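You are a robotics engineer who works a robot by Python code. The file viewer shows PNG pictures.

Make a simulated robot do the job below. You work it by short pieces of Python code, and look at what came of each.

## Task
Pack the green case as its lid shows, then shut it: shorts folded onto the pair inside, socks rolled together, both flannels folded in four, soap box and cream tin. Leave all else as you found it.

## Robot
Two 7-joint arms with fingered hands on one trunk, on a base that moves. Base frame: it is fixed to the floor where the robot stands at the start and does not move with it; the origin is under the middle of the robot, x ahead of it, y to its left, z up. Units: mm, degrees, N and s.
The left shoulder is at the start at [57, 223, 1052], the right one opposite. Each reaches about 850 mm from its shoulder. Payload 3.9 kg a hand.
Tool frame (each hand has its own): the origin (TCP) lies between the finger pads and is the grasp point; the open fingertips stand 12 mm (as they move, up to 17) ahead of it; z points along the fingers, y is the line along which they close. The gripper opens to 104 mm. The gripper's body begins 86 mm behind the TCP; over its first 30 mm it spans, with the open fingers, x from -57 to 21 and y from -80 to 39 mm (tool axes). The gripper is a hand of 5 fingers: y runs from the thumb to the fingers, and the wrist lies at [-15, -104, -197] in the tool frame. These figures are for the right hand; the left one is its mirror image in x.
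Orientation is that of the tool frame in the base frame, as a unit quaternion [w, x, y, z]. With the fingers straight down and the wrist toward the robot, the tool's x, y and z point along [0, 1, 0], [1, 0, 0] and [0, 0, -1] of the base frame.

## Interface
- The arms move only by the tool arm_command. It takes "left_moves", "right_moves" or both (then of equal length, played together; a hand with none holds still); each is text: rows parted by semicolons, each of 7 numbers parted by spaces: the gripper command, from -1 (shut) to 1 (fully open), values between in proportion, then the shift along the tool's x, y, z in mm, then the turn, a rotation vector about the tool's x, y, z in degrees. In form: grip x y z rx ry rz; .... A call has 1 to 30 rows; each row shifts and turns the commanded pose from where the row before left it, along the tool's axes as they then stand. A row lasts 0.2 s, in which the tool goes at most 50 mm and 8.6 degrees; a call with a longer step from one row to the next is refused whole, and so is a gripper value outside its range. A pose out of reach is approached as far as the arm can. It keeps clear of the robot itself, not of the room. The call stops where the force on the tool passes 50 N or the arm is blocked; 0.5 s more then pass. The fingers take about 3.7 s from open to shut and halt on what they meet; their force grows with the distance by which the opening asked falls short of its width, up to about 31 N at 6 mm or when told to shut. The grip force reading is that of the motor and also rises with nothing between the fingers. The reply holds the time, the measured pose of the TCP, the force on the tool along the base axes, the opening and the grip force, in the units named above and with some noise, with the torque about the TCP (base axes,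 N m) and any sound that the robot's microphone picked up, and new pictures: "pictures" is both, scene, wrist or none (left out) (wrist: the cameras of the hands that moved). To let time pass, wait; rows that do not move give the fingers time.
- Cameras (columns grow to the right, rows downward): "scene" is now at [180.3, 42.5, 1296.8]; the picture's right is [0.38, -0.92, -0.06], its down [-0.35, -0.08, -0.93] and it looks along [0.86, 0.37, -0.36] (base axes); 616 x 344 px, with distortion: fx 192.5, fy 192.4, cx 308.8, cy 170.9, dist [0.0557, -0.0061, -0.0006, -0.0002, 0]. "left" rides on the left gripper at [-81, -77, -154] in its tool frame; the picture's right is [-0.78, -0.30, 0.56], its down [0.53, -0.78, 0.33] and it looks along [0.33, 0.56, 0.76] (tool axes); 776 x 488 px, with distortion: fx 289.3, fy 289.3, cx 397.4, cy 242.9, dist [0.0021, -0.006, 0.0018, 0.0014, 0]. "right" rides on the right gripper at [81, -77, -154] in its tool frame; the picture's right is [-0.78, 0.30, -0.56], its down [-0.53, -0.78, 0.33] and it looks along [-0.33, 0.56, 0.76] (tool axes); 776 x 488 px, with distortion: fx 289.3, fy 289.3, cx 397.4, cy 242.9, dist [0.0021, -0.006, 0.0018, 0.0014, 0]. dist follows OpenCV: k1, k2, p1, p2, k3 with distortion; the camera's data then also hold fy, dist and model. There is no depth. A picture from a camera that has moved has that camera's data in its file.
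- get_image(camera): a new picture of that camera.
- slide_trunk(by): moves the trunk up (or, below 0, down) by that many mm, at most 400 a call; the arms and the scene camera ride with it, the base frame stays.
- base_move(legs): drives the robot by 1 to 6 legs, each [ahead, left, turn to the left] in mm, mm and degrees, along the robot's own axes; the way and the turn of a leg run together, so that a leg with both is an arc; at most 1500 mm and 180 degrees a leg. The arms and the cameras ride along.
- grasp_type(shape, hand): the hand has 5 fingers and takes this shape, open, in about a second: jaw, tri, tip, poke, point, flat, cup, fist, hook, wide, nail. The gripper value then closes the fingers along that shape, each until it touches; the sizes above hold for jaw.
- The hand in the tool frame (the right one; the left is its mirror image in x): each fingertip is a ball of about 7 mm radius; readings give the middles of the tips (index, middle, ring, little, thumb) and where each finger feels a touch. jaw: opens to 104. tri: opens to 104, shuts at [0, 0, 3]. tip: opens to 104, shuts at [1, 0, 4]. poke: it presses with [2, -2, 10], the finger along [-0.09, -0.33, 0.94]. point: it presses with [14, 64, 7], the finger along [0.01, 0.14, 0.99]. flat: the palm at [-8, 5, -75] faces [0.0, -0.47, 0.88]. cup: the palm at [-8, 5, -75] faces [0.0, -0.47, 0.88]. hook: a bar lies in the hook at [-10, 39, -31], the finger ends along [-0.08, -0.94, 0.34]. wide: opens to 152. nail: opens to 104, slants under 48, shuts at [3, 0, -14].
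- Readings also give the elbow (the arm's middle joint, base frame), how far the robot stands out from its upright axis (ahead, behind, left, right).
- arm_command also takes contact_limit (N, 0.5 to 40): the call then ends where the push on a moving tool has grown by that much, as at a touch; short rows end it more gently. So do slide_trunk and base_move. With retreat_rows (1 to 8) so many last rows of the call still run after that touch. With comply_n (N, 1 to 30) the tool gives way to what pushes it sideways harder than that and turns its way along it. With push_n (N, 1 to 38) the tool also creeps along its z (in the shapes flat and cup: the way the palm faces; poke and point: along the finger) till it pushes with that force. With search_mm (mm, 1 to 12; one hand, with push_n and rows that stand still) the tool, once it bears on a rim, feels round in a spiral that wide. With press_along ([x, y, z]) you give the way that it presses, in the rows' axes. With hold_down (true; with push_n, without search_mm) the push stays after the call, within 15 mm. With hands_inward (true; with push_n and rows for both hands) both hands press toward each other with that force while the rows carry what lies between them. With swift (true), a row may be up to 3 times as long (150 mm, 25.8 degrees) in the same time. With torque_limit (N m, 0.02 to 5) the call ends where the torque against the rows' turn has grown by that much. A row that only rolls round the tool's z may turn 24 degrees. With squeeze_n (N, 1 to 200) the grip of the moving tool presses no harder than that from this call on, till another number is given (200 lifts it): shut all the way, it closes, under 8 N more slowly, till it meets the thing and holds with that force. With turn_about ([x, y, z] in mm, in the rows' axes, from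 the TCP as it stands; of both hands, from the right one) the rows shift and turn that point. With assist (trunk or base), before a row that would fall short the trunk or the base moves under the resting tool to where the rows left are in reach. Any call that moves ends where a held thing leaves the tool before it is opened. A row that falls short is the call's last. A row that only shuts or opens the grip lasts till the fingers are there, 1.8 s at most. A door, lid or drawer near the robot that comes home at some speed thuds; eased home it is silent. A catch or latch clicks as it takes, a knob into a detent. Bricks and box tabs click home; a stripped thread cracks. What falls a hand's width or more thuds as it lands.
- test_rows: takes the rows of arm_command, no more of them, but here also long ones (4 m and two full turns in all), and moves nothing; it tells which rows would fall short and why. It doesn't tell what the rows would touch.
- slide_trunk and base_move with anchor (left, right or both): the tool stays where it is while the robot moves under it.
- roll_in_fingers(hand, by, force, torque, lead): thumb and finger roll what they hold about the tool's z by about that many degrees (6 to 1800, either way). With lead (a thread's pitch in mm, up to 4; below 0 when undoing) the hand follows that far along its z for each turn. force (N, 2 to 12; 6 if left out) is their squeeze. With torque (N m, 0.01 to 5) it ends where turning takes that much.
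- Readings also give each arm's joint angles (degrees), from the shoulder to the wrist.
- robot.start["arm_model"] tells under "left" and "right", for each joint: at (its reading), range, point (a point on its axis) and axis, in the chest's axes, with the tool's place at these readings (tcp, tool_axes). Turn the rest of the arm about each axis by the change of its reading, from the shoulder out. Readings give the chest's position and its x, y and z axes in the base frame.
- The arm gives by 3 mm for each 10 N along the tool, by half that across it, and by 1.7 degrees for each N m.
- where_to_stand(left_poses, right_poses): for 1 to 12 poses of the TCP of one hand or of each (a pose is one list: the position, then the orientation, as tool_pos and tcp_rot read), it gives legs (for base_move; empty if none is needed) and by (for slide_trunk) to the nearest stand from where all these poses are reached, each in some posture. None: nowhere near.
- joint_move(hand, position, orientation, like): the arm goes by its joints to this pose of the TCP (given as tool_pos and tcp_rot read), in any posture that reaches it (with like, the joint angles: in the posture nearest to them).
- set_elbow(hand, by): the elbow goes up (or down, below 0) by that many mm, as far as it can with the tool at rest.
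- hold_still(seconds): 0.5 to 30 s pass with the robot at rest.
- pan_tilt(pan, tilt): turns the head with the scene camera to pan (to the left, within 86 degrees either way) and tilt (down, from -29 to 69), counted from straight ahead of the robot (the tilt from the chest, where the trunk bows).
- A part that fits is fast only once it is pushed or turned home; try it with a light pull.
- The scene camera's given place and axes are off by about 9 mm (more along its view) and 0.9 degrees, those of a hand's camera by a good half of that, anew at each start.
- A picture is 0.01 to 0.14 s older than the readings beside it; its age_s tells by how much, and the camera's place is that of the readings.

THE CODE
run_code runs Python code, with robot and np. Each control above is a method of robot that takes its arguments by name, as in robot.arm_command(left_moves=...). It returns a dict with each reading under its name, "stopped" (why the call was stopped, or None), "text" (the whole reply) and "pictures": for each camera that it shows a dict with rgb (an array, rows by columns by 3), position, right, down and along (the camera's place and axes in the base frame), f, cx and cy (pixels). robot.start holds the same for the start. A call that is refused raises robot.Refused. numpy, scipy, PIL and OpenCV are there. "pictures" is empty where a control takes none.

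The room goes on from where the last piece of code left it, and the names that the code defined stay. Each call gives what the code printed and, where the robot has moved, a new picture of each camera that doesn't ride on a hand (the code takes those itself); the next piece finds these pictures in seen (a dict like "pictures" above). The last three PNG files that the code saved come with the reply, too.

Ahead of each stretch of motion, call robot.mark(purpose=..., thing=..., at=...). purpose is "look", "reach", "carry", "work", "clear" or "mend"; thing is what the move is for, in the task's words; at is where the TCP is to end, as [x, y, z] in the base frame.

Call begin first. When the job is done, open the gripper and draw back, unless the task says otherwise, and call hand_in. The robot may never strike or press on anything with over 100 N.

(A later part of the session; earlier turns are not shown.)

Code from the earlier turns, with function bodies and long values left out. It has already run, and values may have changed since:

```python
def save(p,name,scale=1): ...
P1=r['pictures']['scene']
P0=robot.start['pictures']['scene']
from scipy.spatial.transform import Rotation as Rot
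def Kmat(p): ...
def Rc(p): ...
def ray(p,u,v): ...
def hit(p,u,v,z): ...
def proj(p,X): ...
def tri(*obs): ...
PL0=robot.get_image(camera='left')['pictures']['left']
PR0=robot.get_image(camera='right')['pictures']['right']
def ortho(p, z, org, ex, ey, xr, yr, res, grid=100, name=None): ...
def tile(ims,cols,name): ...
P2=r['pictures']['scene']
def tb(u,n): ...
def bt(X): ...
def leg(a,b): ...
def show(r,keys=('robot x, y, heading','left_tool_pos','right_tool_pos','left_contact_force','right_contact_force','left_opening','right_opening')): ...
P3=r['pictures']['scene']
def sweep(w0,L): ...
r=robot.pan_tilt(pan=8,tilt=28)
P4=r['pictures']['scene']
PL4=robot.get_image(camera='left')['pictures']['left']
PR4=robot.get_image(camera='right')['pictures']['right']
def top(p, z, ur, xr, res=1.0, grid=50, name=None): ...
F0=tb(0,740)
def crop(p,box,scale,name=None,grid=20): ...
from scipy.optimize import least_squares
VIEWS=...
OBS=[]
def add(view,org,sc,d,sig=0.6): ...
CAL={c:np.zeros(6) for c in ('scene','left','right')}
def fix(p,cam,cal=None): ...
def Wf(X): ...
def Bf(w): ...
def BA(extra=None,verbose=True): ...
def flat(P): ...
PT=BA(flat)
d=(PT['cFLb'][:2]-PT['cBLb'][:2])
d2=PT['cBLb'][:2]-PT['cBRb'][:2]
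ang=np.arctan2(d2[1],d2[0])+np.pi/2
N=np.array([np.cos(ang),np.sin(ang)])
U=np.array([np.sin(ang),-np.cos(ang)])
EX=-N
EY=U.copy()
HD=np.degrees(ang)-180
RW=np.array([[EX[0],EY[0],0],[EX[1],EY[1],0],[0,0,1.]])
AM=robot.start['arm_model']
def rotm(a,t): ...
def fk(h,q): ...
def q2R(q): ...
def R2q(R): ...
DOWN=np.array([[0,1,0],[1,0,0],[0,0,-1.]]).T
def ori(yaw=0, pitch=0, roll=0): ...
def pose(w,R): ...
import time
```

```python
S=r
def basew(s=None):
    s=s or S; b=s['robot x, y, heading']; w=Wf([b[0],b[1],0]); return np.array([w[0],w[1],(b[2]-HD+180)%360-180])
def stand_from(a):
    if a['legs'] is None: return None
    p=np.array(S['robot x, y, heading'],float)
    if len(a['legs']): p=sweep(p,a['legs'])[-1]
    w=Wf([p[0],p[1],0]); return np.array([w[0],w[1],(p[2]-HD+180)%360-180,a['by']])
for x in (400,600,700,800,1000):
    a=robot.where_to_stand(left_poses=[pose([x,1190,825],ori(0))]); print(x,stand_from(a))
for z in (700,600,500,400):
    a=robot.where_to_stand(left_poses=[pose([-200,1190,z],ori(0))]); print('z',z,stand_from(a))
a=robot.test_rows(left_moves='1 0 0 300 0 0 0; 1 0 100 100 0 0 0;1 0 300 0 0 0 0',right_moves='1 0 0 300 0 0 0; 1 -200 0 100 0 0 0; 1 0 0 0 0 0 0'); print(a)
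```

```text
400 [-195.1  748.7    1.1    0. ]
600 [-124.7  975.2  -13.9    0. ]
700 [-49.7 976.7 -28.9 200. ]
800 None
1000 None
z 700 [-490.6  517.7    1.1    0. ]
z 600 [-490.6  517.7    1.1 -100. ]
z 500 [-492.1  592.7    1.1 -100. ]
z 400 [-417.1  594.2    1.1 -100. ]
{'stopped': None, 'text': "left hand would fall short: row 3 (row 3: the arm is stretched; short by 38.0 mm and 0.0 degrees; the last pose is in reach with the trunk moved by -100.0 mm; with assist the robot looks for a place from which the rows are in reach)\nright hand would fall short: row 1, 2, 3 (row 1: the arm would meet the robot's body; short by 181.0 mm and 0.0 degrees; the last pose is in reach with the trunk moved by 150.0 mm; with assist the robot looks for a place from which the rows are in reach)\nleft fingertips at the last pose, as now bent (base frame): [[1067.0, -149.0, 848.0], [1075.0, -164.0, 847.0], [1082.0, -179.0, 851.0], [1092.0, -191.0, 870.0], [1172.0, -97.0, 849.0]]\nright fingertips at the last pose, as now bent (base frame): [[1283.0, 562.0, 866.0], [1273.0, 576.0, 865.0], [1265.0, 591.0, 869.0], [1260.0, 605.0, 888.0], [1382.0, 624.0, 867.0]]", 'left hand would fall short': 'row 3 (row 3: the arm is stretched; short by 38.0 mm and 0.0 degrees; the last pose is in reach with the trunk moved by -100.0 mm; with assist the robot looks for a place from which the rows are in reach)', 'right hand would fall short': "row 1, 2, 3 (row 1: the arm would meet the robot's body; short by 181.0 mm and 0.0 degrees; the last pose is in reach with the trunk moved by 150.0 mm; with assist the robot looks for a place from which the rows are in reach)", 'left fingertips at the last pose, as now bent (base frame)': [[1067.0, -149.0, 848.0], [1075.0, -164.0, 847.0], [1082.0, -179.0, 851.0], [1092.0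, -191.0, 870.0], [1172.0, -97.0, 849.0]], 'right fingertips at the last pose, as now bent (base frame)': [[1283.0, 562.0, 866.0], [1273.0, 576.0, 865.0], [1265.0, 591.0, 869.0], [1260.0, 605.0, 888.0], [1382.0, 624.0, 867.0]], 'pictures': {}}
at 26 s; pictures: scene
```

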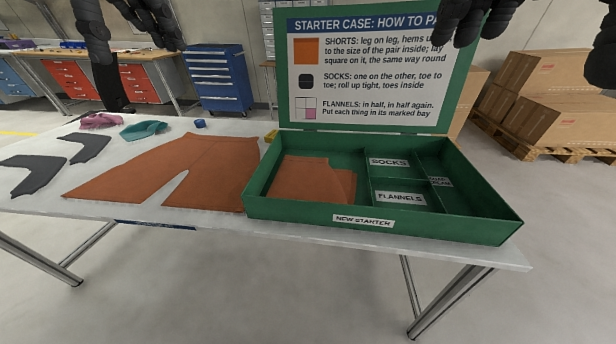

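```python
from scipy.spatial.transform import Slerp
from scipy.interpolate import PchipInterpolator
def cur(h,s=None):
    s=s or S; return Wf(s[h+'_tool_pos']), RW.T@q2R(s[h+'_tcp_rot'])
def rows_from(start,seq):
    p,R=start; out=[]
    for (w,Rn,g) in seq:
        d=R.T@(np.array(w,float)-p); rv=Rot.from_matrix(R.T@Rn).as_rotvec(degrees=True)
        out.append(' '.join(f'{v:.3f}' if i==0 else f'{v:.2f}' for i,v in enumerate([g,*d,*rv]))); p,R=np.array(w,float),Rn
    return '; '.join(out)
def emu(stand,w,R,dz=0):
    b=basew(); a=Rot.from_euler('z',b[2]-stand[2],degrees=True).as_matrix()
    return a@(np.array(w,float)-[stand[0],stand[1],dz])+[b[0],b[1],0], a@R
def test(stand,L=None,Rr=None,dz=0,full=False):
    kw={}
    if L: kw['left_moves']=rows_from(cur('left'),[(*emu(stand,a[0],a[1],dz),0) for a in L])
    if Rr: kw['right_moves']=rows_from(cur('right'),[(*emu(stand,a[0],a[1],dz),0) for a in Rr])
    a=robot.test_rows(**kw)
    return ' || '.join(l[:230 if full else 125] for l in a['text'].split('\n') if 'fingertips at' not in l)
def chestw(s=None):
    s=s or S; return Wf(s['chest position']), RW.T@np.array(s['chest axes']).T
for dz in (0,130):
  for st in ([-230,950,35],[-230,1050,35],[-200,1000,20],[-260,1000,45]):
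    print(dz,st,test(st,[([90,1340,1050],ori(0)),([60,1340,812],ori(0)),([60,1250,950],ori(0))],[([480,1230,1050],ori(40)),([480,1230,812],ori(40)),([480,1160,900],ori(40))],dz))
  for st in ([-260,600,35],[-260,680,35],[-260,700,20],[-260,550,45]):
    print(dz,st,test(st,[([90,900,1050],ori(0)),([60,900,950],ori(0)),([60,770,825],ori(0))],[([480,960,1050],ori(40)),([480,960,900],ori(40)),([480,880,820],ori(40))],dz))
```

```text
0 [-230, 950, 35] every row is in reach
0 [-230, 1050, 35] every row is in reach
0 [-200, 1000, 20] left hand would fall short: row 2, 3 (row 2: joint 4 at its end (1 is at the shoulder); short by 85.0 mm and 0.0 degrees; the
0 [-260, 1000, 45] every row is in reach
0 [-260, 600, 35] right hand would fall short: row 1, 2, 3 (row 1: joint 7 at its end (1 is at the shoulder); short by 76.0 mm and 0.0 degrees;
0 [-260, 680, 35] right hand would fall short: row 1 (row 1: joint 7 at its end (1 is at the shoulder); short by 17.0 mm and 0.0 degrees; anoth
0 [-260, 700, 20] right hand would fall short: row 1, 2, 3 (row 1: joint 7 at its end (1 is at the shoulder); short by 75.0 mm and 3.0 degrees;
0 [-260, 550, 45] right hand would fall short: row 1, 2, 3 (row 1: joint 7 at its end (1 is at the shoulder); short by 70.0 mm and 0.0 degrees;
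130 [-230, 950, 35] every row is in reach
130 [-230, 1050, 35] every row is in reach
130 [-200, 1000, 20] left hand would fall short: row 3 (row 3: joint 4 at its end (1 is at the shoulder); short by 102.0 mm and 0.0 degrees; the l
130 [-260, 1000, 45] every row is in reach
130 [-260, 600, 35] right hand would fall short: row 1, 2, 3 (row 1: joint 7 at its end (1 is at the shoulder); short by 41.0 mm and 0.0 degrees;
130 [-260, 680, 35] every row is in reach
130 [-260, 700, 20] right hand would fall short: row 1, 2, 3 (row 1: joint 7 at its end (1 is at the shoulder); short by 43.0 mm and 1.0 degrees;
130 [-260, 550, 45] right hand would fall short: row 1, 2, 3 (row 1: joint 7 at its end (1 is at the shoulder); short by 33.0 mm and 0.0 degrees;
at 26 s; pictures: scene
```

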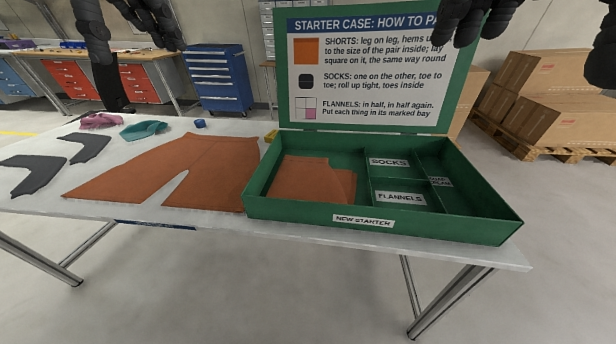

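```python
def ik(h,p,R,q0,qref=None,wn=0.02,it=80):
    # p,R in the chest frame
    rg=np.array(AM[h]['range']); q=np.array(q0,float)
    for k in range(it):
        t,Rt,pts,ax=fk(h,q); e=np.r_[p-t,200*Rot.from_matrix(R@Rt.T).as_rotvec()]
        J=np.vstack([np.cross(ax,t-pts).T,200*ax.T])*np.pi/180
        Ji=J.T@np.linalg.inv(J@J.T+0.05*np.eye(6)); dq=Ji@e
        if qref is not None and k<it-10: dq+=(np.eye(7)-Ji@J)@(0.3*(np.array(qref)-q))
        m=np.abs(dq).max()
        if m>15: dq*=15/m
        q=np.clip(q+dq,rg[:,0]+1,rg[:,1]-1)
    t,Rt,pts,ax=fk(h,q); return q,np.linalg.norm(p-t)+np.degrees(np.linalg.norm(Rot.from_matrix(R@Rt.T).as_rotvec())),pts
def tochest(w,R,stand=None,dz=0):
    if stand is not None: w,R=emu(stand,w,R,dz)
    c,C=chestw(); return C.T@(np.array(w,float)-c),C.T@R
for h in ('left','right'):
    p,R=tochest(*cur(h)); t,Rt,_,_=fk(h,S[h+'_joint angles']); print(h,p-t)
st=[-230,1000,0]
for h,sg in (('left',1),('right',-1)):
  for (x,y,yaw) in [(250,200,0),(450,150,0),(150,200,0),(250,100,-60),(250,300,40)]:
    p,R=tochest([x,1000+sg*y,812],ori(sg*yaw),st,130)
    for q0 in ([30,50,-40,80,sg*90,60,0],[30,50,-40,80,-sg*90,60,0],[30,50,-40,80,sg*90,-60,0],[30,50,-40,80,-sg*90,-60,0]):
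        q,e,pts=ik(h,p,R,q0,[30,50,-40,80,q0[4],q0[5],0],it=50)
        if e<2: print(h,x,y,yaw,q,pts[3].round())
```

```text
left [ 0.9  1.1 -1.1]
right [ 0.9  1.  -0.5]
left 250 200 0 [ 29.8  39.1 -36.5 117.   18.6 -79.3  45.4] [ 183.  420. -218.]
left 250 200 0 [ 17.2  12.6 -10.3 117.    5.7 -85.9  15. ] [ 153.  291. -299.]
left 450 150 0 [ 62.1  19.5 -51.8  65.7  27.4 -63.2  37.3] [ 323.  317. -135.]
left 450 150 0 [ 49.6  -3.8  -4.8  65.7  -3.9 -69.2   6.6] [ 301.  199. -196.]
left 150 200 0 [ 11.1  42.  -30.2 134.8  10.4 -83.1  48.1] [ 105.  434. -241.]
left 150 200 0 [  1.6  22.  -13.8 134.8   5.1 -86.2  25.1] [  68.  341. -304.]
left 250 100 -60 [ 65.7  45.  -77.3 103.2  66.9 -47.   -4. ] [265. 440. -96.]
left 250 100 -60 [  28.4   11.8  -14.9  103.3 -139.1   88.3  145. ] [ 209.  284. -273.]
left 250 100 -60 [ 46.8  38.1 -50.8 103.2  60.  -62.2 -13.2] [ 243.  412. -173.]
left 250 100 -60 [ 29.9  16.5 -19.5 103.2  44.4 -84.7 -31.2] [ 213.  309. -264.]
left 250 300 40 [  59.4   56.3  -74.2  114.  -153.8   87.8  -80. ] [212. 484. -95.]
left 250 300 40 [ 29.7  41.7 -33.5 114.   10.2 -96.   75.4] [ 179.  432. -209.]
left 250 300 40 [ 18.5  -1.2   5.2 114.  -22.  -90.8  28. ] [ 162.  217. -303.]
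right 250 200 0 [ 17.6  12.3 -10.7 116.7   5.5 -85.9  14.7] [ 155. -290. -300.]
right 250 200 0 [ 30.3  38.6 -36.9 116.7  18.6 -79.3  45.2] [ 186. -419. -219.]
right 450 150 0 [ 49.9  -4.3  -5.   65.1  -4.2 -69.    6.5] [ 302. -197. -195.]
right 450 150 0 [ 62.5  18.9 -52.1  65.1  27.4 -63.1  37.2] [ 324. -315. -134.]
right 150 200 0 [  2.1  21.6 -14.2 134.5   4.9 -86.4  24.8] [  70. -340. -305.]
right 150 200 0 [ 11.8  41.7 -30.9 134.5  10.4 -83.2  48. ] [ 108. -434. -242.]
right 250 100 -60 [  28.7   11.5  -15.3  102.9 -139.3   88.3  144.9] [ 211. -284. -273.]
right 250 100 -60 [ 66.1  44.4 -77.7 102.9  67.  -47.   -4.1] [ 267. -439.  -96.]
right 250 100 -60 [ 30.1  15.8 -19.6 102.9  44.1 -85.  -31.5] [ 215. -307. -264.]
right 250 100 -60 [ 47.1  37.5 -51.1 102.9  60.  -62.4 -13.4] [ 245. -411. -174.]
right 250 300 40 [  60.    55.7  -74.7  113.6 -153.7   87.8  -80.1] [ 216. -484.  -95.]
right 250 300 40 [ 18.8  -1.4   4.8 113.6 -22.2 -90.7  28. ] [ 164. -217. -303.]
right 250 300 40 [ 30.3  41.2 -34.  113.6  10.1 -96.1  75.2] [ 182. -431. -211.]
at 26 s; pictures: none, as the robot has not moved
```

```python
def mark(purpose,thing,w): robot.mark(purpose=purpose,thing=thing,at=[round(float(v),1) for v in Bf(w)])
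def rel(ahead,left,z,stand=None):
    b=basew() if stand is None else stand; t=np.radians(b[2]); return np.array([b[0]+np.cos(t)*ahead-np.sin(t)*left,b[1]+np.sin(t)*ahead+np.cos(t)*left,z])
def st(s=None):
    s=s or S
    print('t',s.get('clock'),'stopped:',s['stopped'],'base',basew(s),'chest',chestw(s)[0],'trunk',s['trunk travel left (down, up)'])
    for h in ('left','right'):
        p,R=cur(h,s); e=Rot.from_matrix(R@DOWN.T).as_euler('ZYX',degrees=True)*[1,-1,1]
        print(' ',h,p,'ypr',e,'F',RW.T@np.array(s[h+'_contact_force']),'open',s[h+'_opening'],'gf',s[h+'_gripper_force'],'q',np.round(s[h+'_joint angles']).astype(int).tolist(),'elb',Wf(s[h+'_elbow']).round())
    known=set(robot.start.keys())
    for k in s:
        if k not in known and k!='taken': print('  +',k,':',s[k])
def drive(*stands,**kw):
    global S
    w0=list(S['robot x, y, heading']); L=[]
    for s_ in stands:
        w1=[*Bf([s_[0],s_[1],0])[:2],s_[2]+HD]; L.append(leg(w0,w1)); w0=w1
    S=robot.base_move(legs=L,**kw); return S
mark('reach','shorts',[480,1230,812])
S=robot.slide_trunk(by=130); st()
w=rel(520,-270,1130); R=ori(basew()[2]+5)
S=robot.joint_move(hand='right',position=Bf(w).tolist(),orientation=R2q(RW@R),like=[85,40,-65,95,40,-85,45]); st()
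```

```text
t 28.4 stopped: None base [-489.   442.7    1.1] chest [-512.7  443.2 1192.5] trunk [-306.0, 85.0]
  left [ -66.5  716.9 1378.5] ypr [ 1.1 -0.2 -0.4] F [-0.   0.1  0.5] open 103.7 gf 0.0 q [125, 44, -62, 84, 85, -115, 39] elb [-279.  883. 1339.]
  right [-194.9  385.5 1397.4] ypr [ 1.  -0.4 -0.2] F [-0.1 -0.4  0.4] open 103.7 gf 0.1 q [143, 24, -69, 93, -73, 115, -104] elb [-283.  110. 1438.]
t 34.7 stopped: None base [-489.   442.7    1.1] chest [-512.2  441.9 1192.5] trunk [-306.0, 85.0]
  left [ -65.9  715.1 1379.6] ypr [ 1.1 -0.2 -0.3] F [-0.   0.1  0.4] open 103.7 gf 0.0 q [126, 44, -62, 84, 85, -115, 39] elb [-279.  882. 1339.]
  right [  36.5  182.7 1130.5] ypr [ 6.2 -0.   0.3] F [-0.1 -0.   0.2] open 103.7 gf 0.1 q [81, 51, -50, 102, 66, -93, 35] elb [-249.  -22. 1165.]
at 35 s; pictures: scene
```

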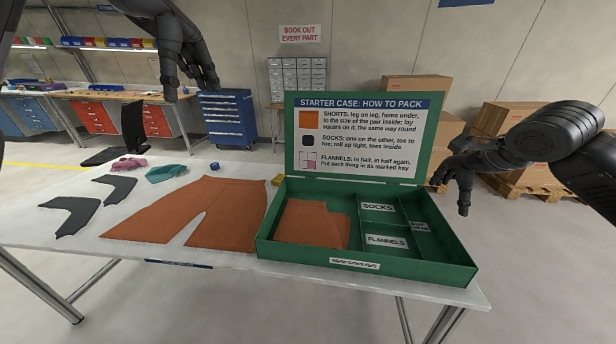

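```python
def grab(c): return robot.get_image(camera=c)['pictures'][c]
def G(c): return fix(grab(c),c)
P5,PL5,PR5=grab('scene'),grab('left'),grab('right')
VIEWS.update(P5=(P5,'scene'),PL5=(PL5,'left'),PR5=(PR5,'right'))
print(np.round(chestw()[1],3).tolist(),S['stands out'],S['head pan, tilt'])
for s_ in ([-200,1000,35],[-200,1050,35],[-180,1000,30],[-220,1050,40]):
    print(s_,test(s_,[([90,1340,1050],ori(0)),([50,1340,812],ori(0)),([50,1240,950],ori(0))],[([480,1230,1050],ori(40)),([480,1230,812],ori(40)),([480,1160,900],ori(40))]))
for s_ in ([-200,600,35],[-200,650,35],[-180,600,30],[-220,620,40]):
    print(s_,test(s_,[([90,900,1050],ori(0)),([50,900,950],ori(0)),([50,770,825],ori(0))],[([480,960,1050],ori(40)),([480,960,900],ori(40)),([480,880,820],ori(40))]))
save(PR5,'r.png',1.8); save(PL5,'l.png',1.8); crop(P5,(230,80,520,320),5,'c2.png')
```

```text
[[0.999, -0.017, 0.028], [0.017, 1.0, 0.0], [-0.028, 0.0, 1.0]] [600.0, 360.0, 510.0, 550.0] [8.0, 27.9]
[-200, 1000, 35] every row is in reach
[-200, 1050, 35] every row is in reach
[-180, 1000, 30] every row is in reach
[-220, 1050, 40] every row is in reach
[-200, 600, 35] right hand would fall short: row 1, 2, 3 (row 1: the arm is stretched; short by 29.0 mm and 0.0 degrees; another posture of t
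[-200, 650, 35] every row is in reach
[-180, 600, 30] right hand would fall short: row 1, 2, 3 (row 1: the arm is stretched; short by 37.0 mm and 1.0 degrees; another posture of t
[-220, 620, 40] right hand would fall short: row 1, 2 (row 1: the arm is stretched; short by 6.0 mm and 0.0 degrees; another posture of the a
at 35 s; pictures: scene, r.png, l.png, c2.png
```

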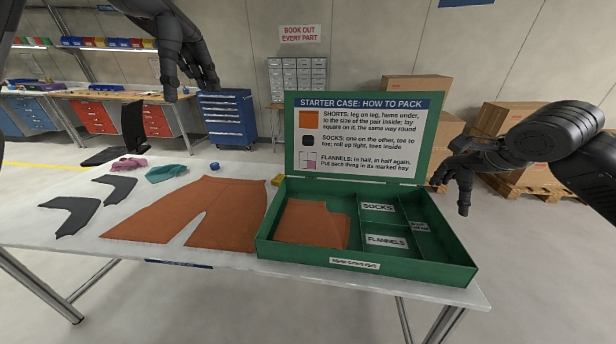

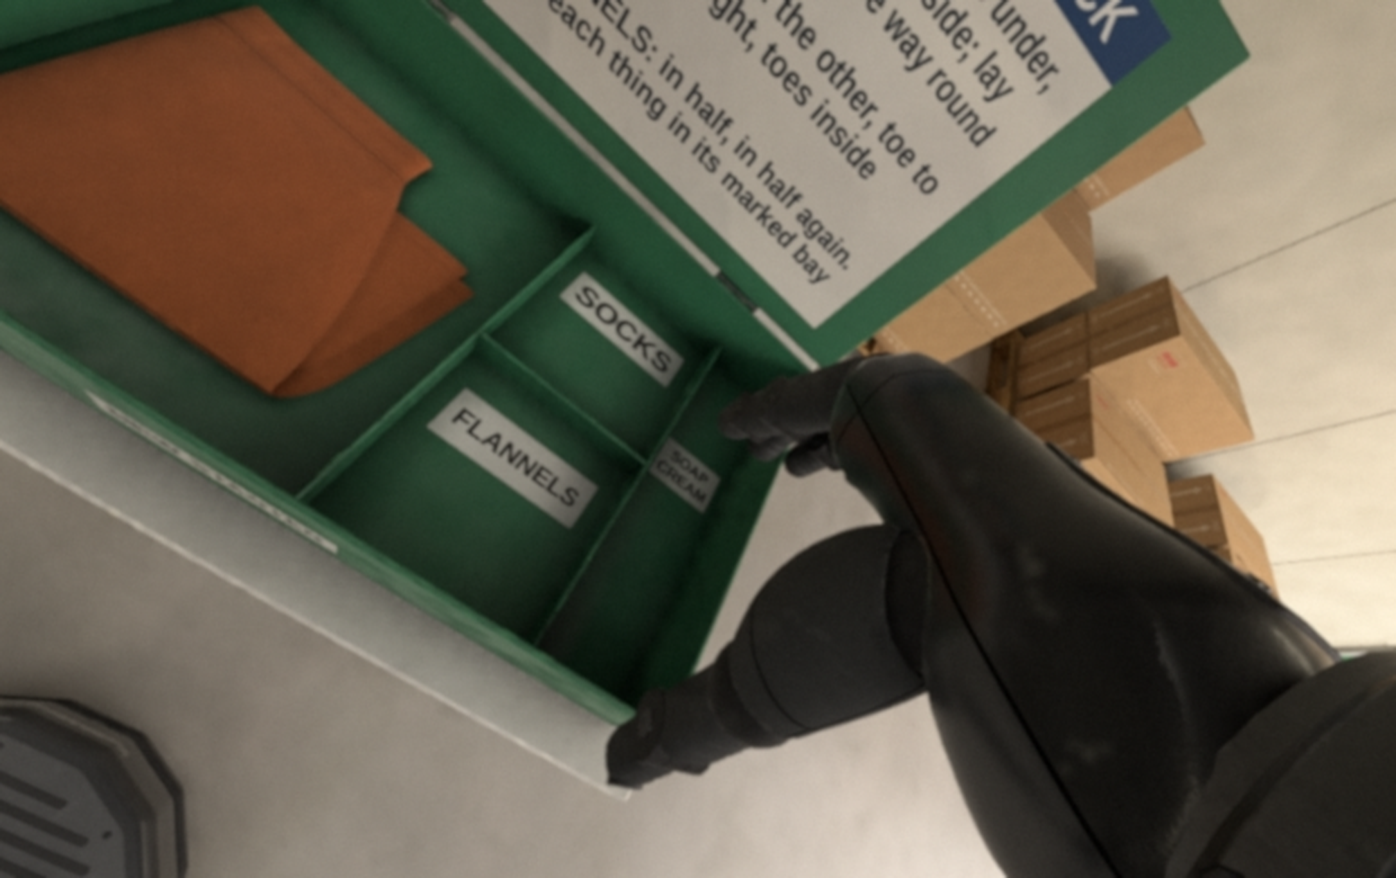

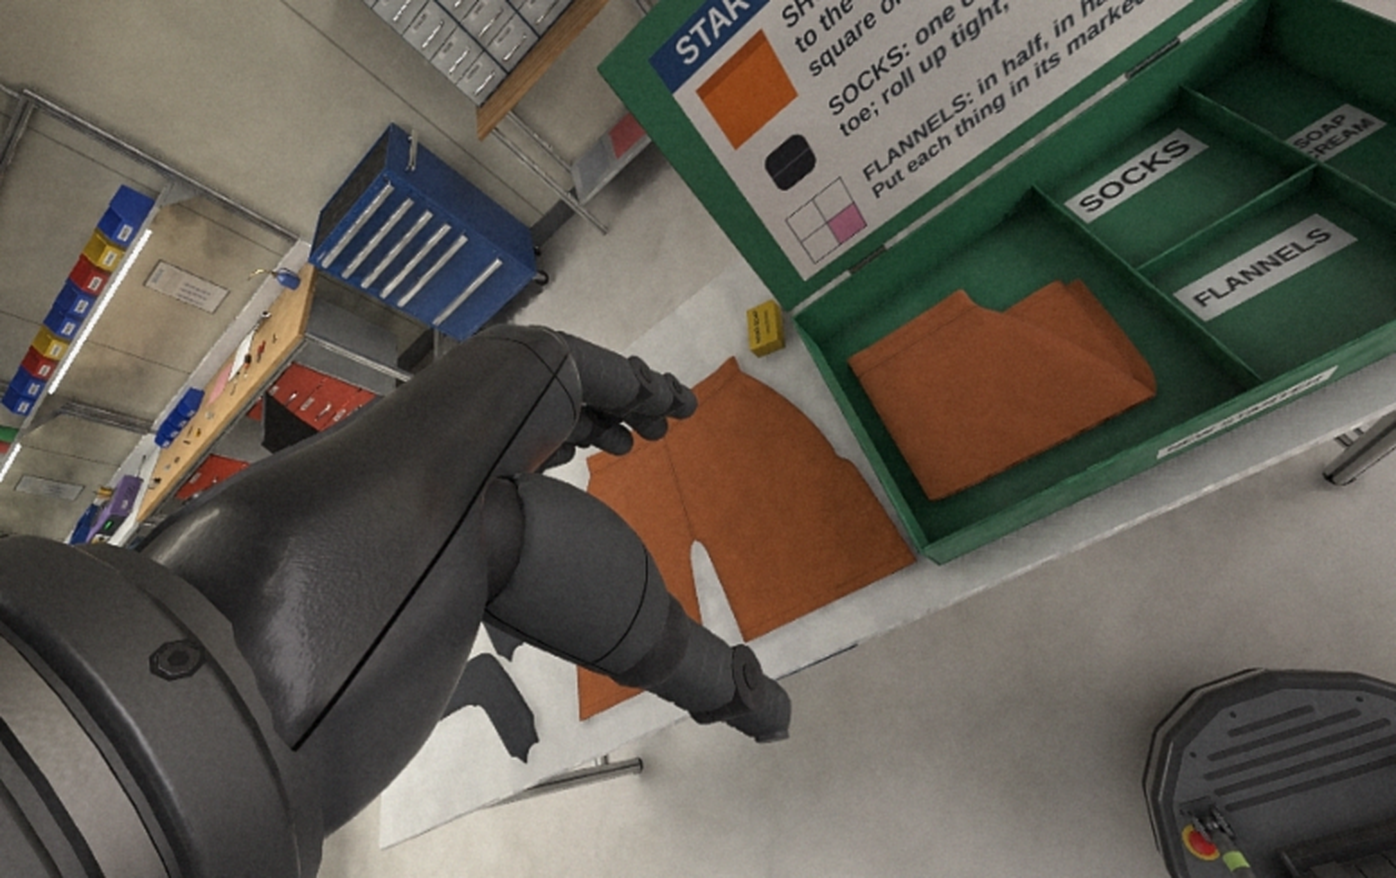

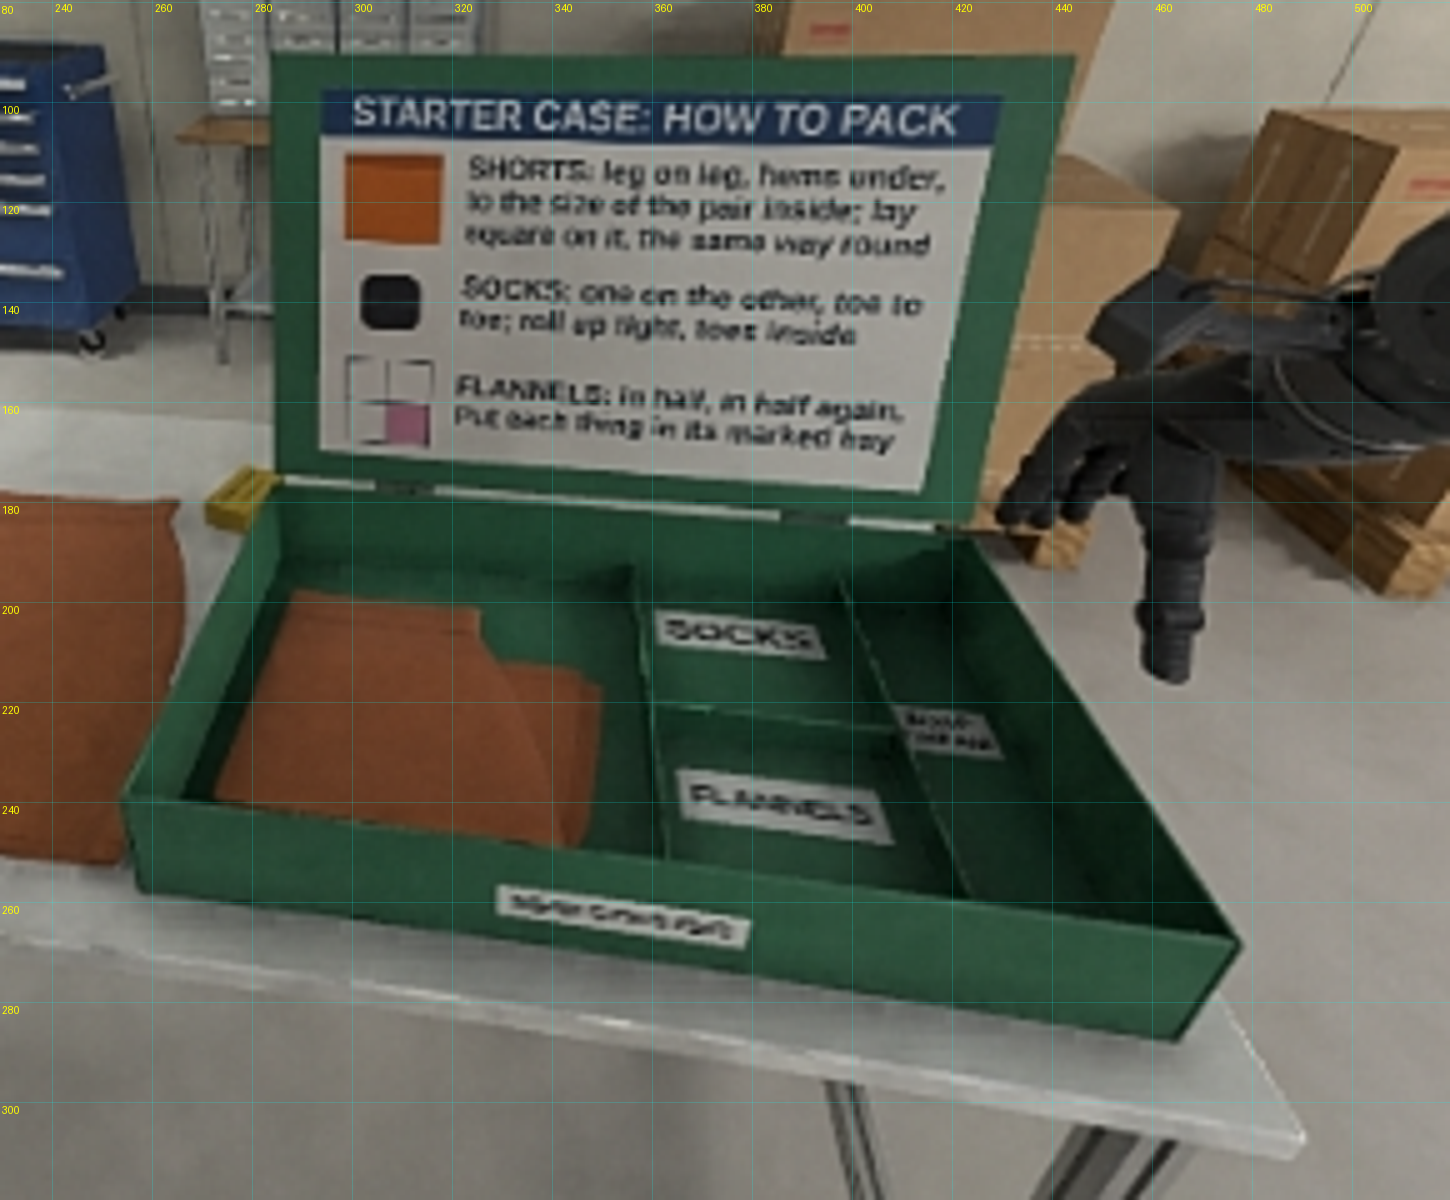

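```python
add('PR5',(0,0),1.8,dict(iWL=(259,6),iWR=(433,163),iFR=(275,393),soTL=(584,272),soTR=(685,358),soBR=(667,387),soBL=(559,297),fTL=(468,389),fTR=(599,488),fBR=(571,528),fBL=(427,427),dB=(592,226),pBR=(815,329),lidTR=(1250,55),dJL=(481,333),dJR=(647,463),tFR=(626,795)),0.9)
add('PL5',(0,0),1.8,dict(iWL=(848,358),iWR=(962,289),iFL=(930,501),iFR=(1156,394),soTL=(1064,204),soTR=(1182,129),soBR=(1209,145),soBL=(1087,224),fTL=(1173,295),fTR=(1318,214),fBR=(1357,238),fBL=(1205,322),dB=(1032,185),dJL=(1138,269),dJR=(1313,166),lidTL=(597,67),pBL=(804,280),cFLb=(939,564),sWR=(734,356),sCr=(697,540),sHLo=(581,721),sHRo=(917,560),sHRi=(745,643),tFL=(381,848)),0.9)
add('P5',(230,80),5,dict(lidTL=(271,55),lidTR=(1077,56),pBL=(320,449),pBR=(920,492),iWL=(294,590),iWR=(479,608),soTL=(654,609),soTR=(811,625),soBR=(827,659),soBL=(658,643),fTL=(676,768),fTR=(875,790),fBR=(895,845),fBL=(682,816),cFLb=(138,890),cFLt=(122,798),cFRt=(1243,943),cFRb=(1178,1043),tFR=(1305,1135),sWR=(181,501),nTL=(497,884),nBL=(496,913),nTR=(751,918),nBR=(747,950)),0.5)
add('P4',(230,110),5,dict(cFRt=(1472,565),cFRb=(1345,685),tFR=(1515,788)),0.5)
add('PL4',(560,0),6,dict(dJL=(468,648),dJR=(1183,199)))
mark('reach','shorts',[480,1230,812])
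S=robot.pan_tilt(pan=-20,tilt=52)
drive([-400,900,12],[-215,1030,35]); st()
P6,PL6,PR6=grab('scene'),grab('left'),grab('right')
VIEWS.update(P6=(P6,'scene'),PL6=(PL6,'left'),PR6=(PR6,'right'))
save(P6,'s.png',2.5);save(PR6,'r.png',1.8); save(PL6,'l.png',1.8)
```

```text
t 40.8 stopped: None base [-217.5 1025.2   35.2] chest [-232.2 1013.7 1192.5] trunk [-307.0, 84.0]
  left [ -14.8 1490.3 1378.7] ypr [35.1 -0.3 -0.4] F [-0.2  0.1  0.2] open 103.7 gf 0.1 q [126, 44, -62, 84, 85, -115, 39] elb [-287. 1508. 1339.]
  right [ 367.3 1106.2 1129.4] ypr [40.2 -0.2  0.1] F [ 0.1 -0.2  0.2] open 103.7 gf 0.1 q [81, 51, -50, 101, 66, -93, 35] elb [ 244.  776. 1165.]
at 41 s; pictures: scene, s.png, r.png, l.png
```

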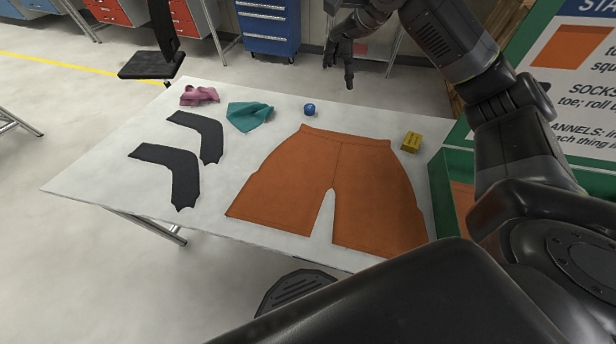

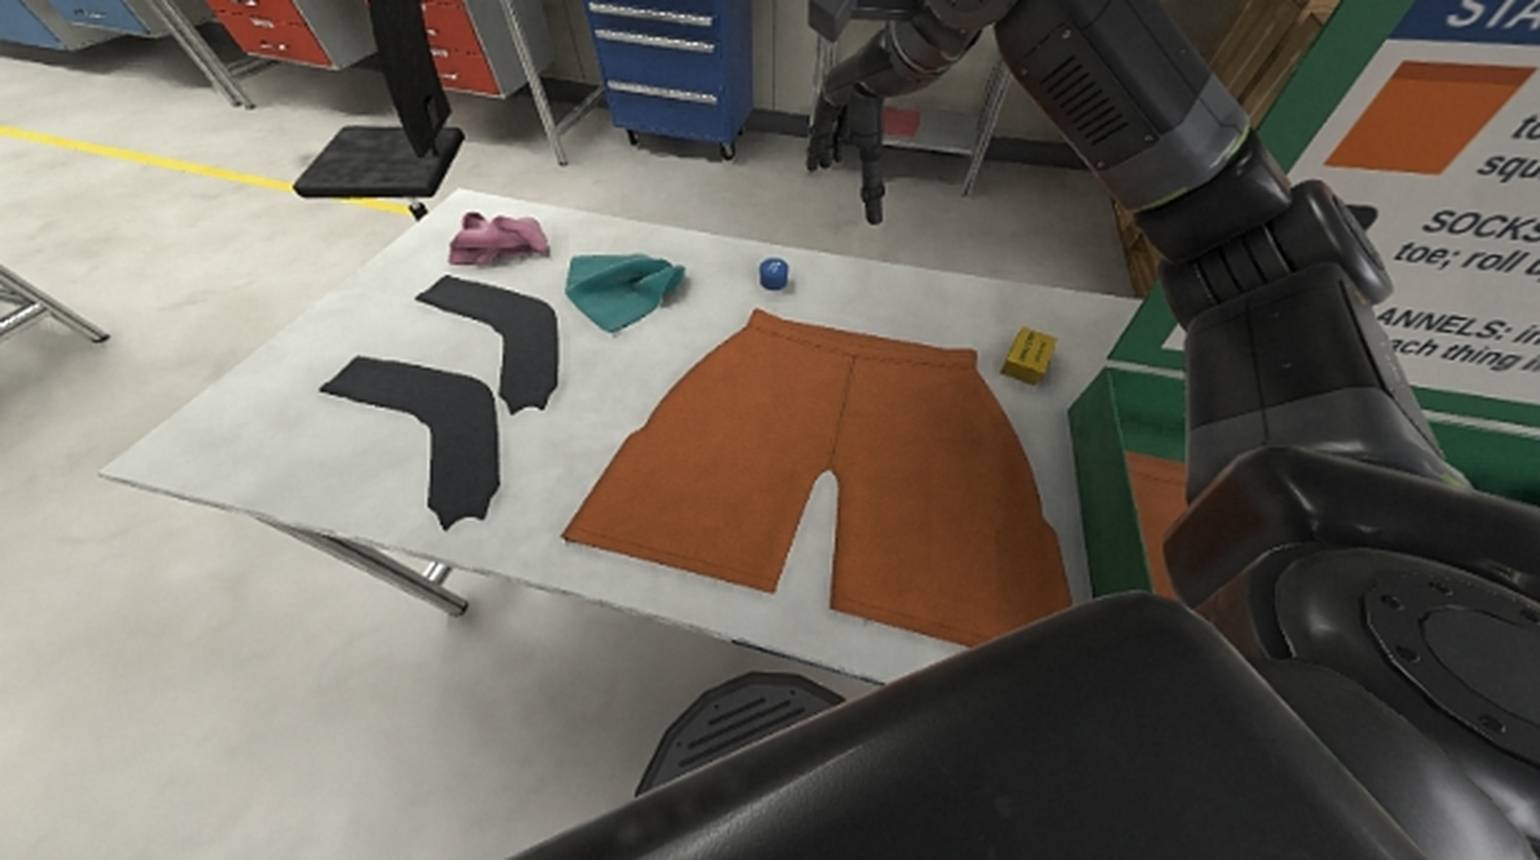

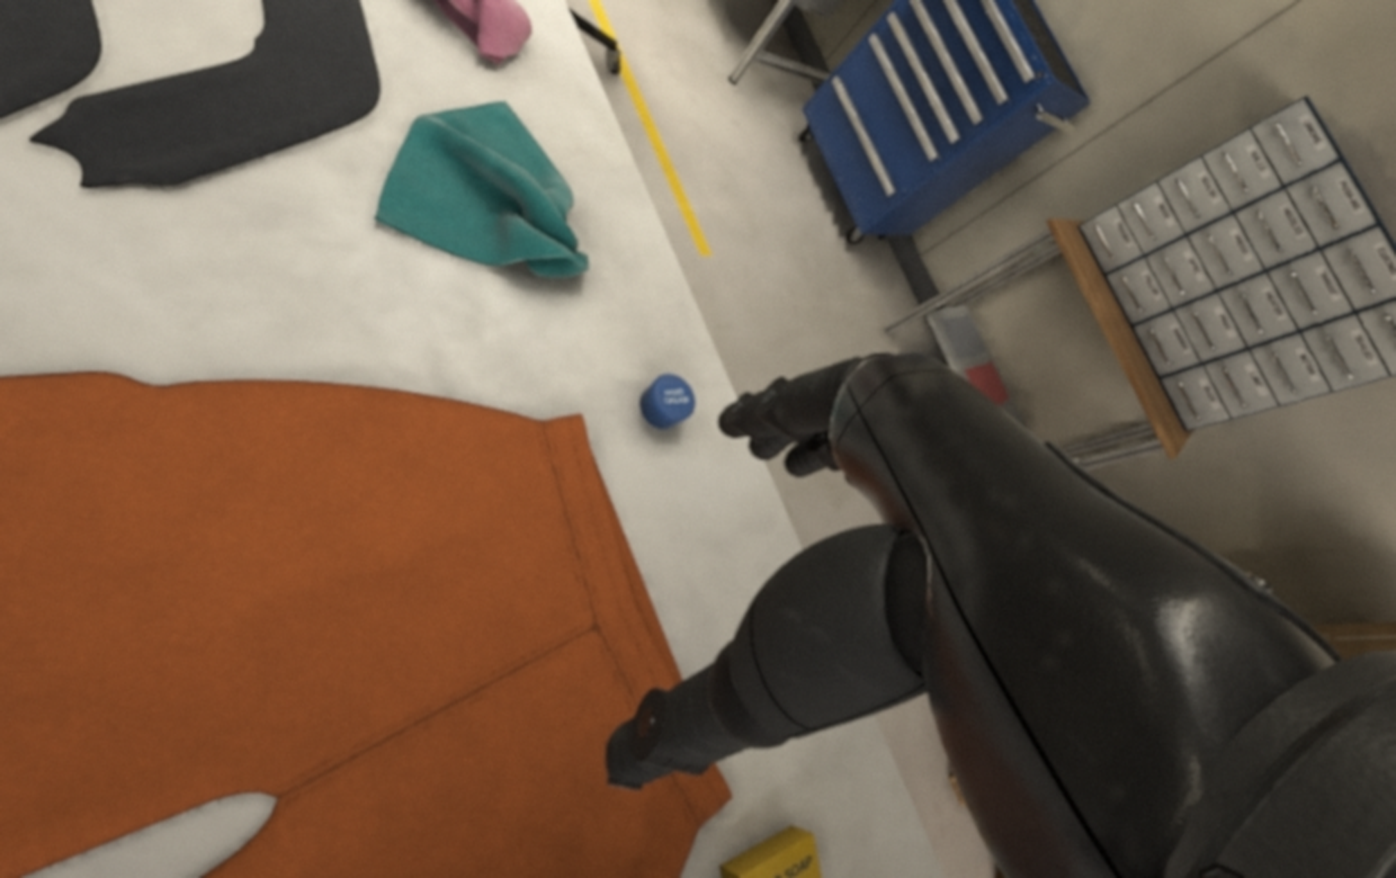

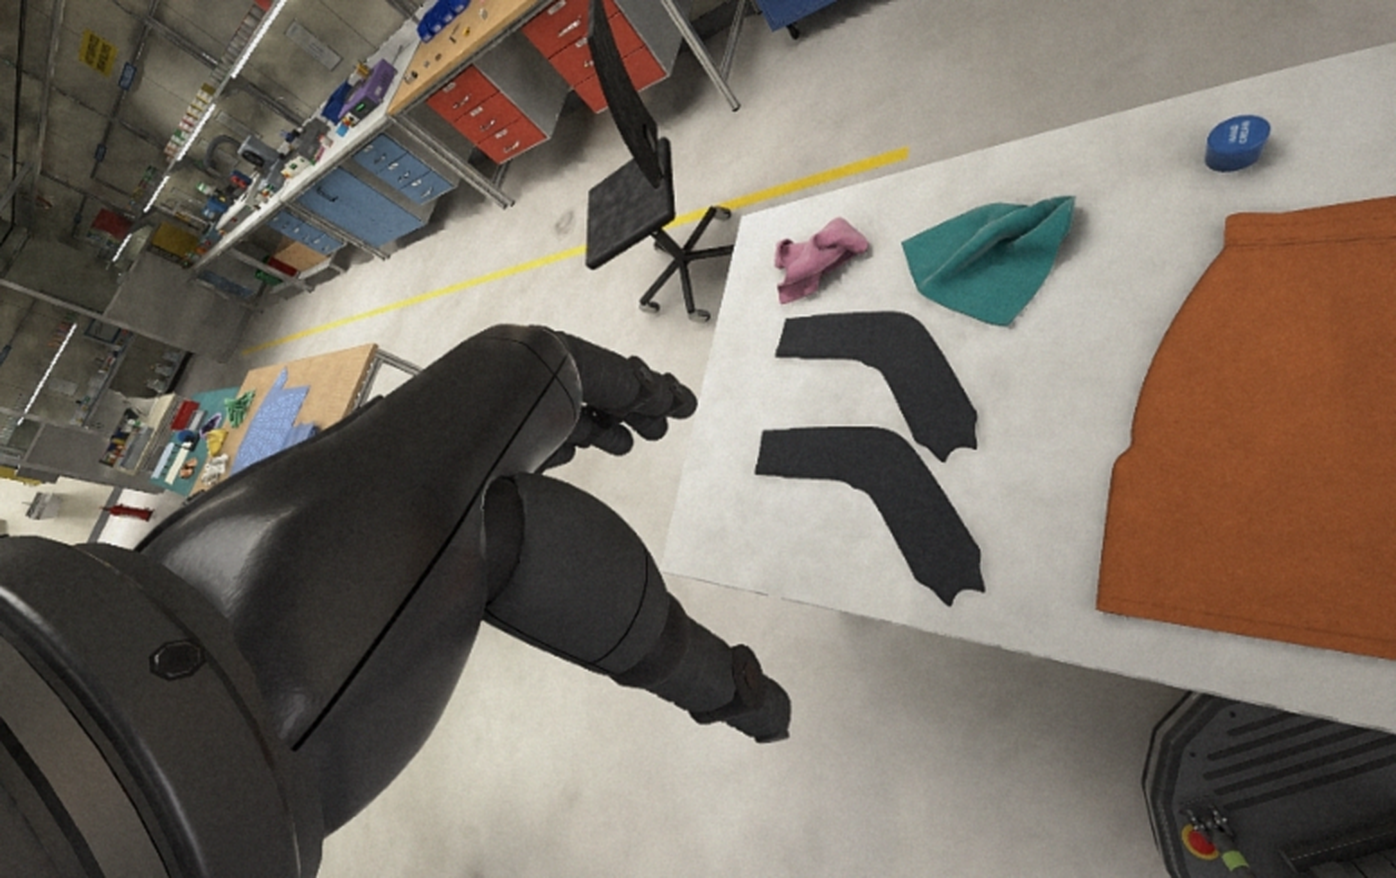

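```python
add('P6',(0,0),2.5,dict(tFL=(98,474),tBL=(458,189),sHLo=(563,538),sHLi=(775,594),sHRi=(831,608),sCr=(830,470),sWL=(756,309),sWR=(977,351),sWc=(854,357),aT1=(446,531),aT2=(484,520),aC1=(318,390),aC2=(356,356),bT1=(512,416),bT2=(545,410),bC1=(415,298),bC2=(446,275),tealC=(612,333),cBLt=(1107,367)),0.6)
add('PR6',(0,0),1.8,dict(sCr=(276,799),sWL=(582,414),sWR=(732,798),sWc=(597,627),bT1=(30,139),bT2=(81,187),tealC=(374,218)),0.8)
add('PL6',(0,0),1.8,dict(tFL=(663,574),tBL=(742,215),sHLo=(1097,609),sWL=(1226,214),aT1=(950,606),aT2=(985,592),aC1=(754,474),aC2=(762,431),bT1=(945,462),bT2=(977,449),bC1=(775,357),bC2=(786,319),tealC=(1009,326)),0.8)
add('P4',(0,100),5.5,dict(sHLi=(773,571),sHRi=(884,580),sWL=(1033,174),aT1=(62,545),bT1=(385,358),bC1=(309,210),tealC=(706,230)),0.7)
add('P1',(0,0),2.5,dict(tBL=(873,306),tFL=(707,269)),1)
def flat(P):
    a=np.array([P[k][2] for k in 'soTL soTR soBR soBL fTL fTR fBR fBL'.split()]); b=np.array([P[k][2] for k in 'tBR cBRb cBLb cFLb cFRb tFR tFL tBL'.split()])
    c=np.array([P[k][2] for k in 'sHLo sHLi sHRi sHRo sCr sWc aC1 aC2 bC1 bC2'.split()])
    return np.r_[(a-a.mean())/0.7,(b-b.mean())/1,(a.mean()-b.mean()-3)/2,(c-b.mean()-3)/1.5]
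PT=BA(flat)
print('; '.join(f'{k} {Wf(v).round().astype(int).tolist()}' for k,v in PT.items()))
ZT=np.mean([PT[k][2] for k in 'tBR cBRb cBLb cFLb cFRb tFR tFL tBL'.split()]); print(ZT)
tile([top(fix(*VIEWS[v]),ZT+3,(650,2000),(-60,760),1.1,50) for v in ('P6','PL6')],1,'top.png')
```

```text
{'scene': [-0.82, 0.36, 0.17, -7.97, 3.04, -25.03], 'left': [-0.26, 0.26, -0.31, 1.23, 1.47, 0.62], 'right': [0.24, 0.08, -0.71, 1.55, -1.44, 10.79]} rms 0.6112516773004789
out PR4 iFR [-1.  -1.2]
out PL5 dJR [ 2.5 -1.6]
out PR5 tFR [0.5 4.1]
aC1 [151, 1837, 804]; aC2 [227, 1838, 804]; aT1 [0, 1520, 800]; aT2 [24, 1482, 802]; bC1 [370, 1842, 804]; bC2 [444, 1834, 804]; bT1 [187, 1543, 801]; bT2 [207, 1503, 801]; cBLb [423, 716, 801]; cBLt [420, 719, 899]; cBRb [426, 42, 801]; cFLb [13, 718, 801]; cFLt [14, 718, 898]; cFRb [16, 40, 801]; cFRt [18, 39, 897]; dB [417, 345, 838]; dJL [218, 340, 840]; dJR [220, 149, 838]; fBL [134, 321, 805]; fBR [135, 168, 805]; fTL [183, 321, 804]; fTR [185, 168, 805]; gBL [436, 646, 949]; gTR [467, 560, 1024]; h1 [428, 612, 900]; h2 [431, 552, 899]; iFL [90, 686, 814]; iFR [84, 410, 813]; iWL [356, 686, 813]; iWR [351, 494, 813]; kBL [437, 602, 949]; kBR [437, 559, 949]; kTL [450, 602, 987]; kTR [454, 560, 984]; lidTL [528, 721, 1300]; lidTR [534, 42, 1302]; nBL [12, 460, 832]; nBR [14, 297, 828]; nTL [13, 460, 859]; nTR [10, 301, 864]; pBL [438, 673, 932]; pBR [437, 91, 935]; sCr [217, 1056, 803]; sHLi [27, 1089, 803]; sHLo [26, 1372, 805]; sHRi [28, 1020, 803]; sHRo [29, 741, 804]; sWL [508, 1252, 811]; sWR [506, 861, 809]; sWc [446, 1057, 804]; soBL [336, 323, 805]; soBR [338, 169, 805]; soTL [386, 323, 805]; soTR [387, 170, 805]; tBL [716, 1994, 801]; tBR [735, 1, 801]; tFL [-37, 1985, 801]; tFR [-27, -2, 801]; tealC [386, 1476, 807]
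800.7333007077166
at 41 s; pictures: top.png
```

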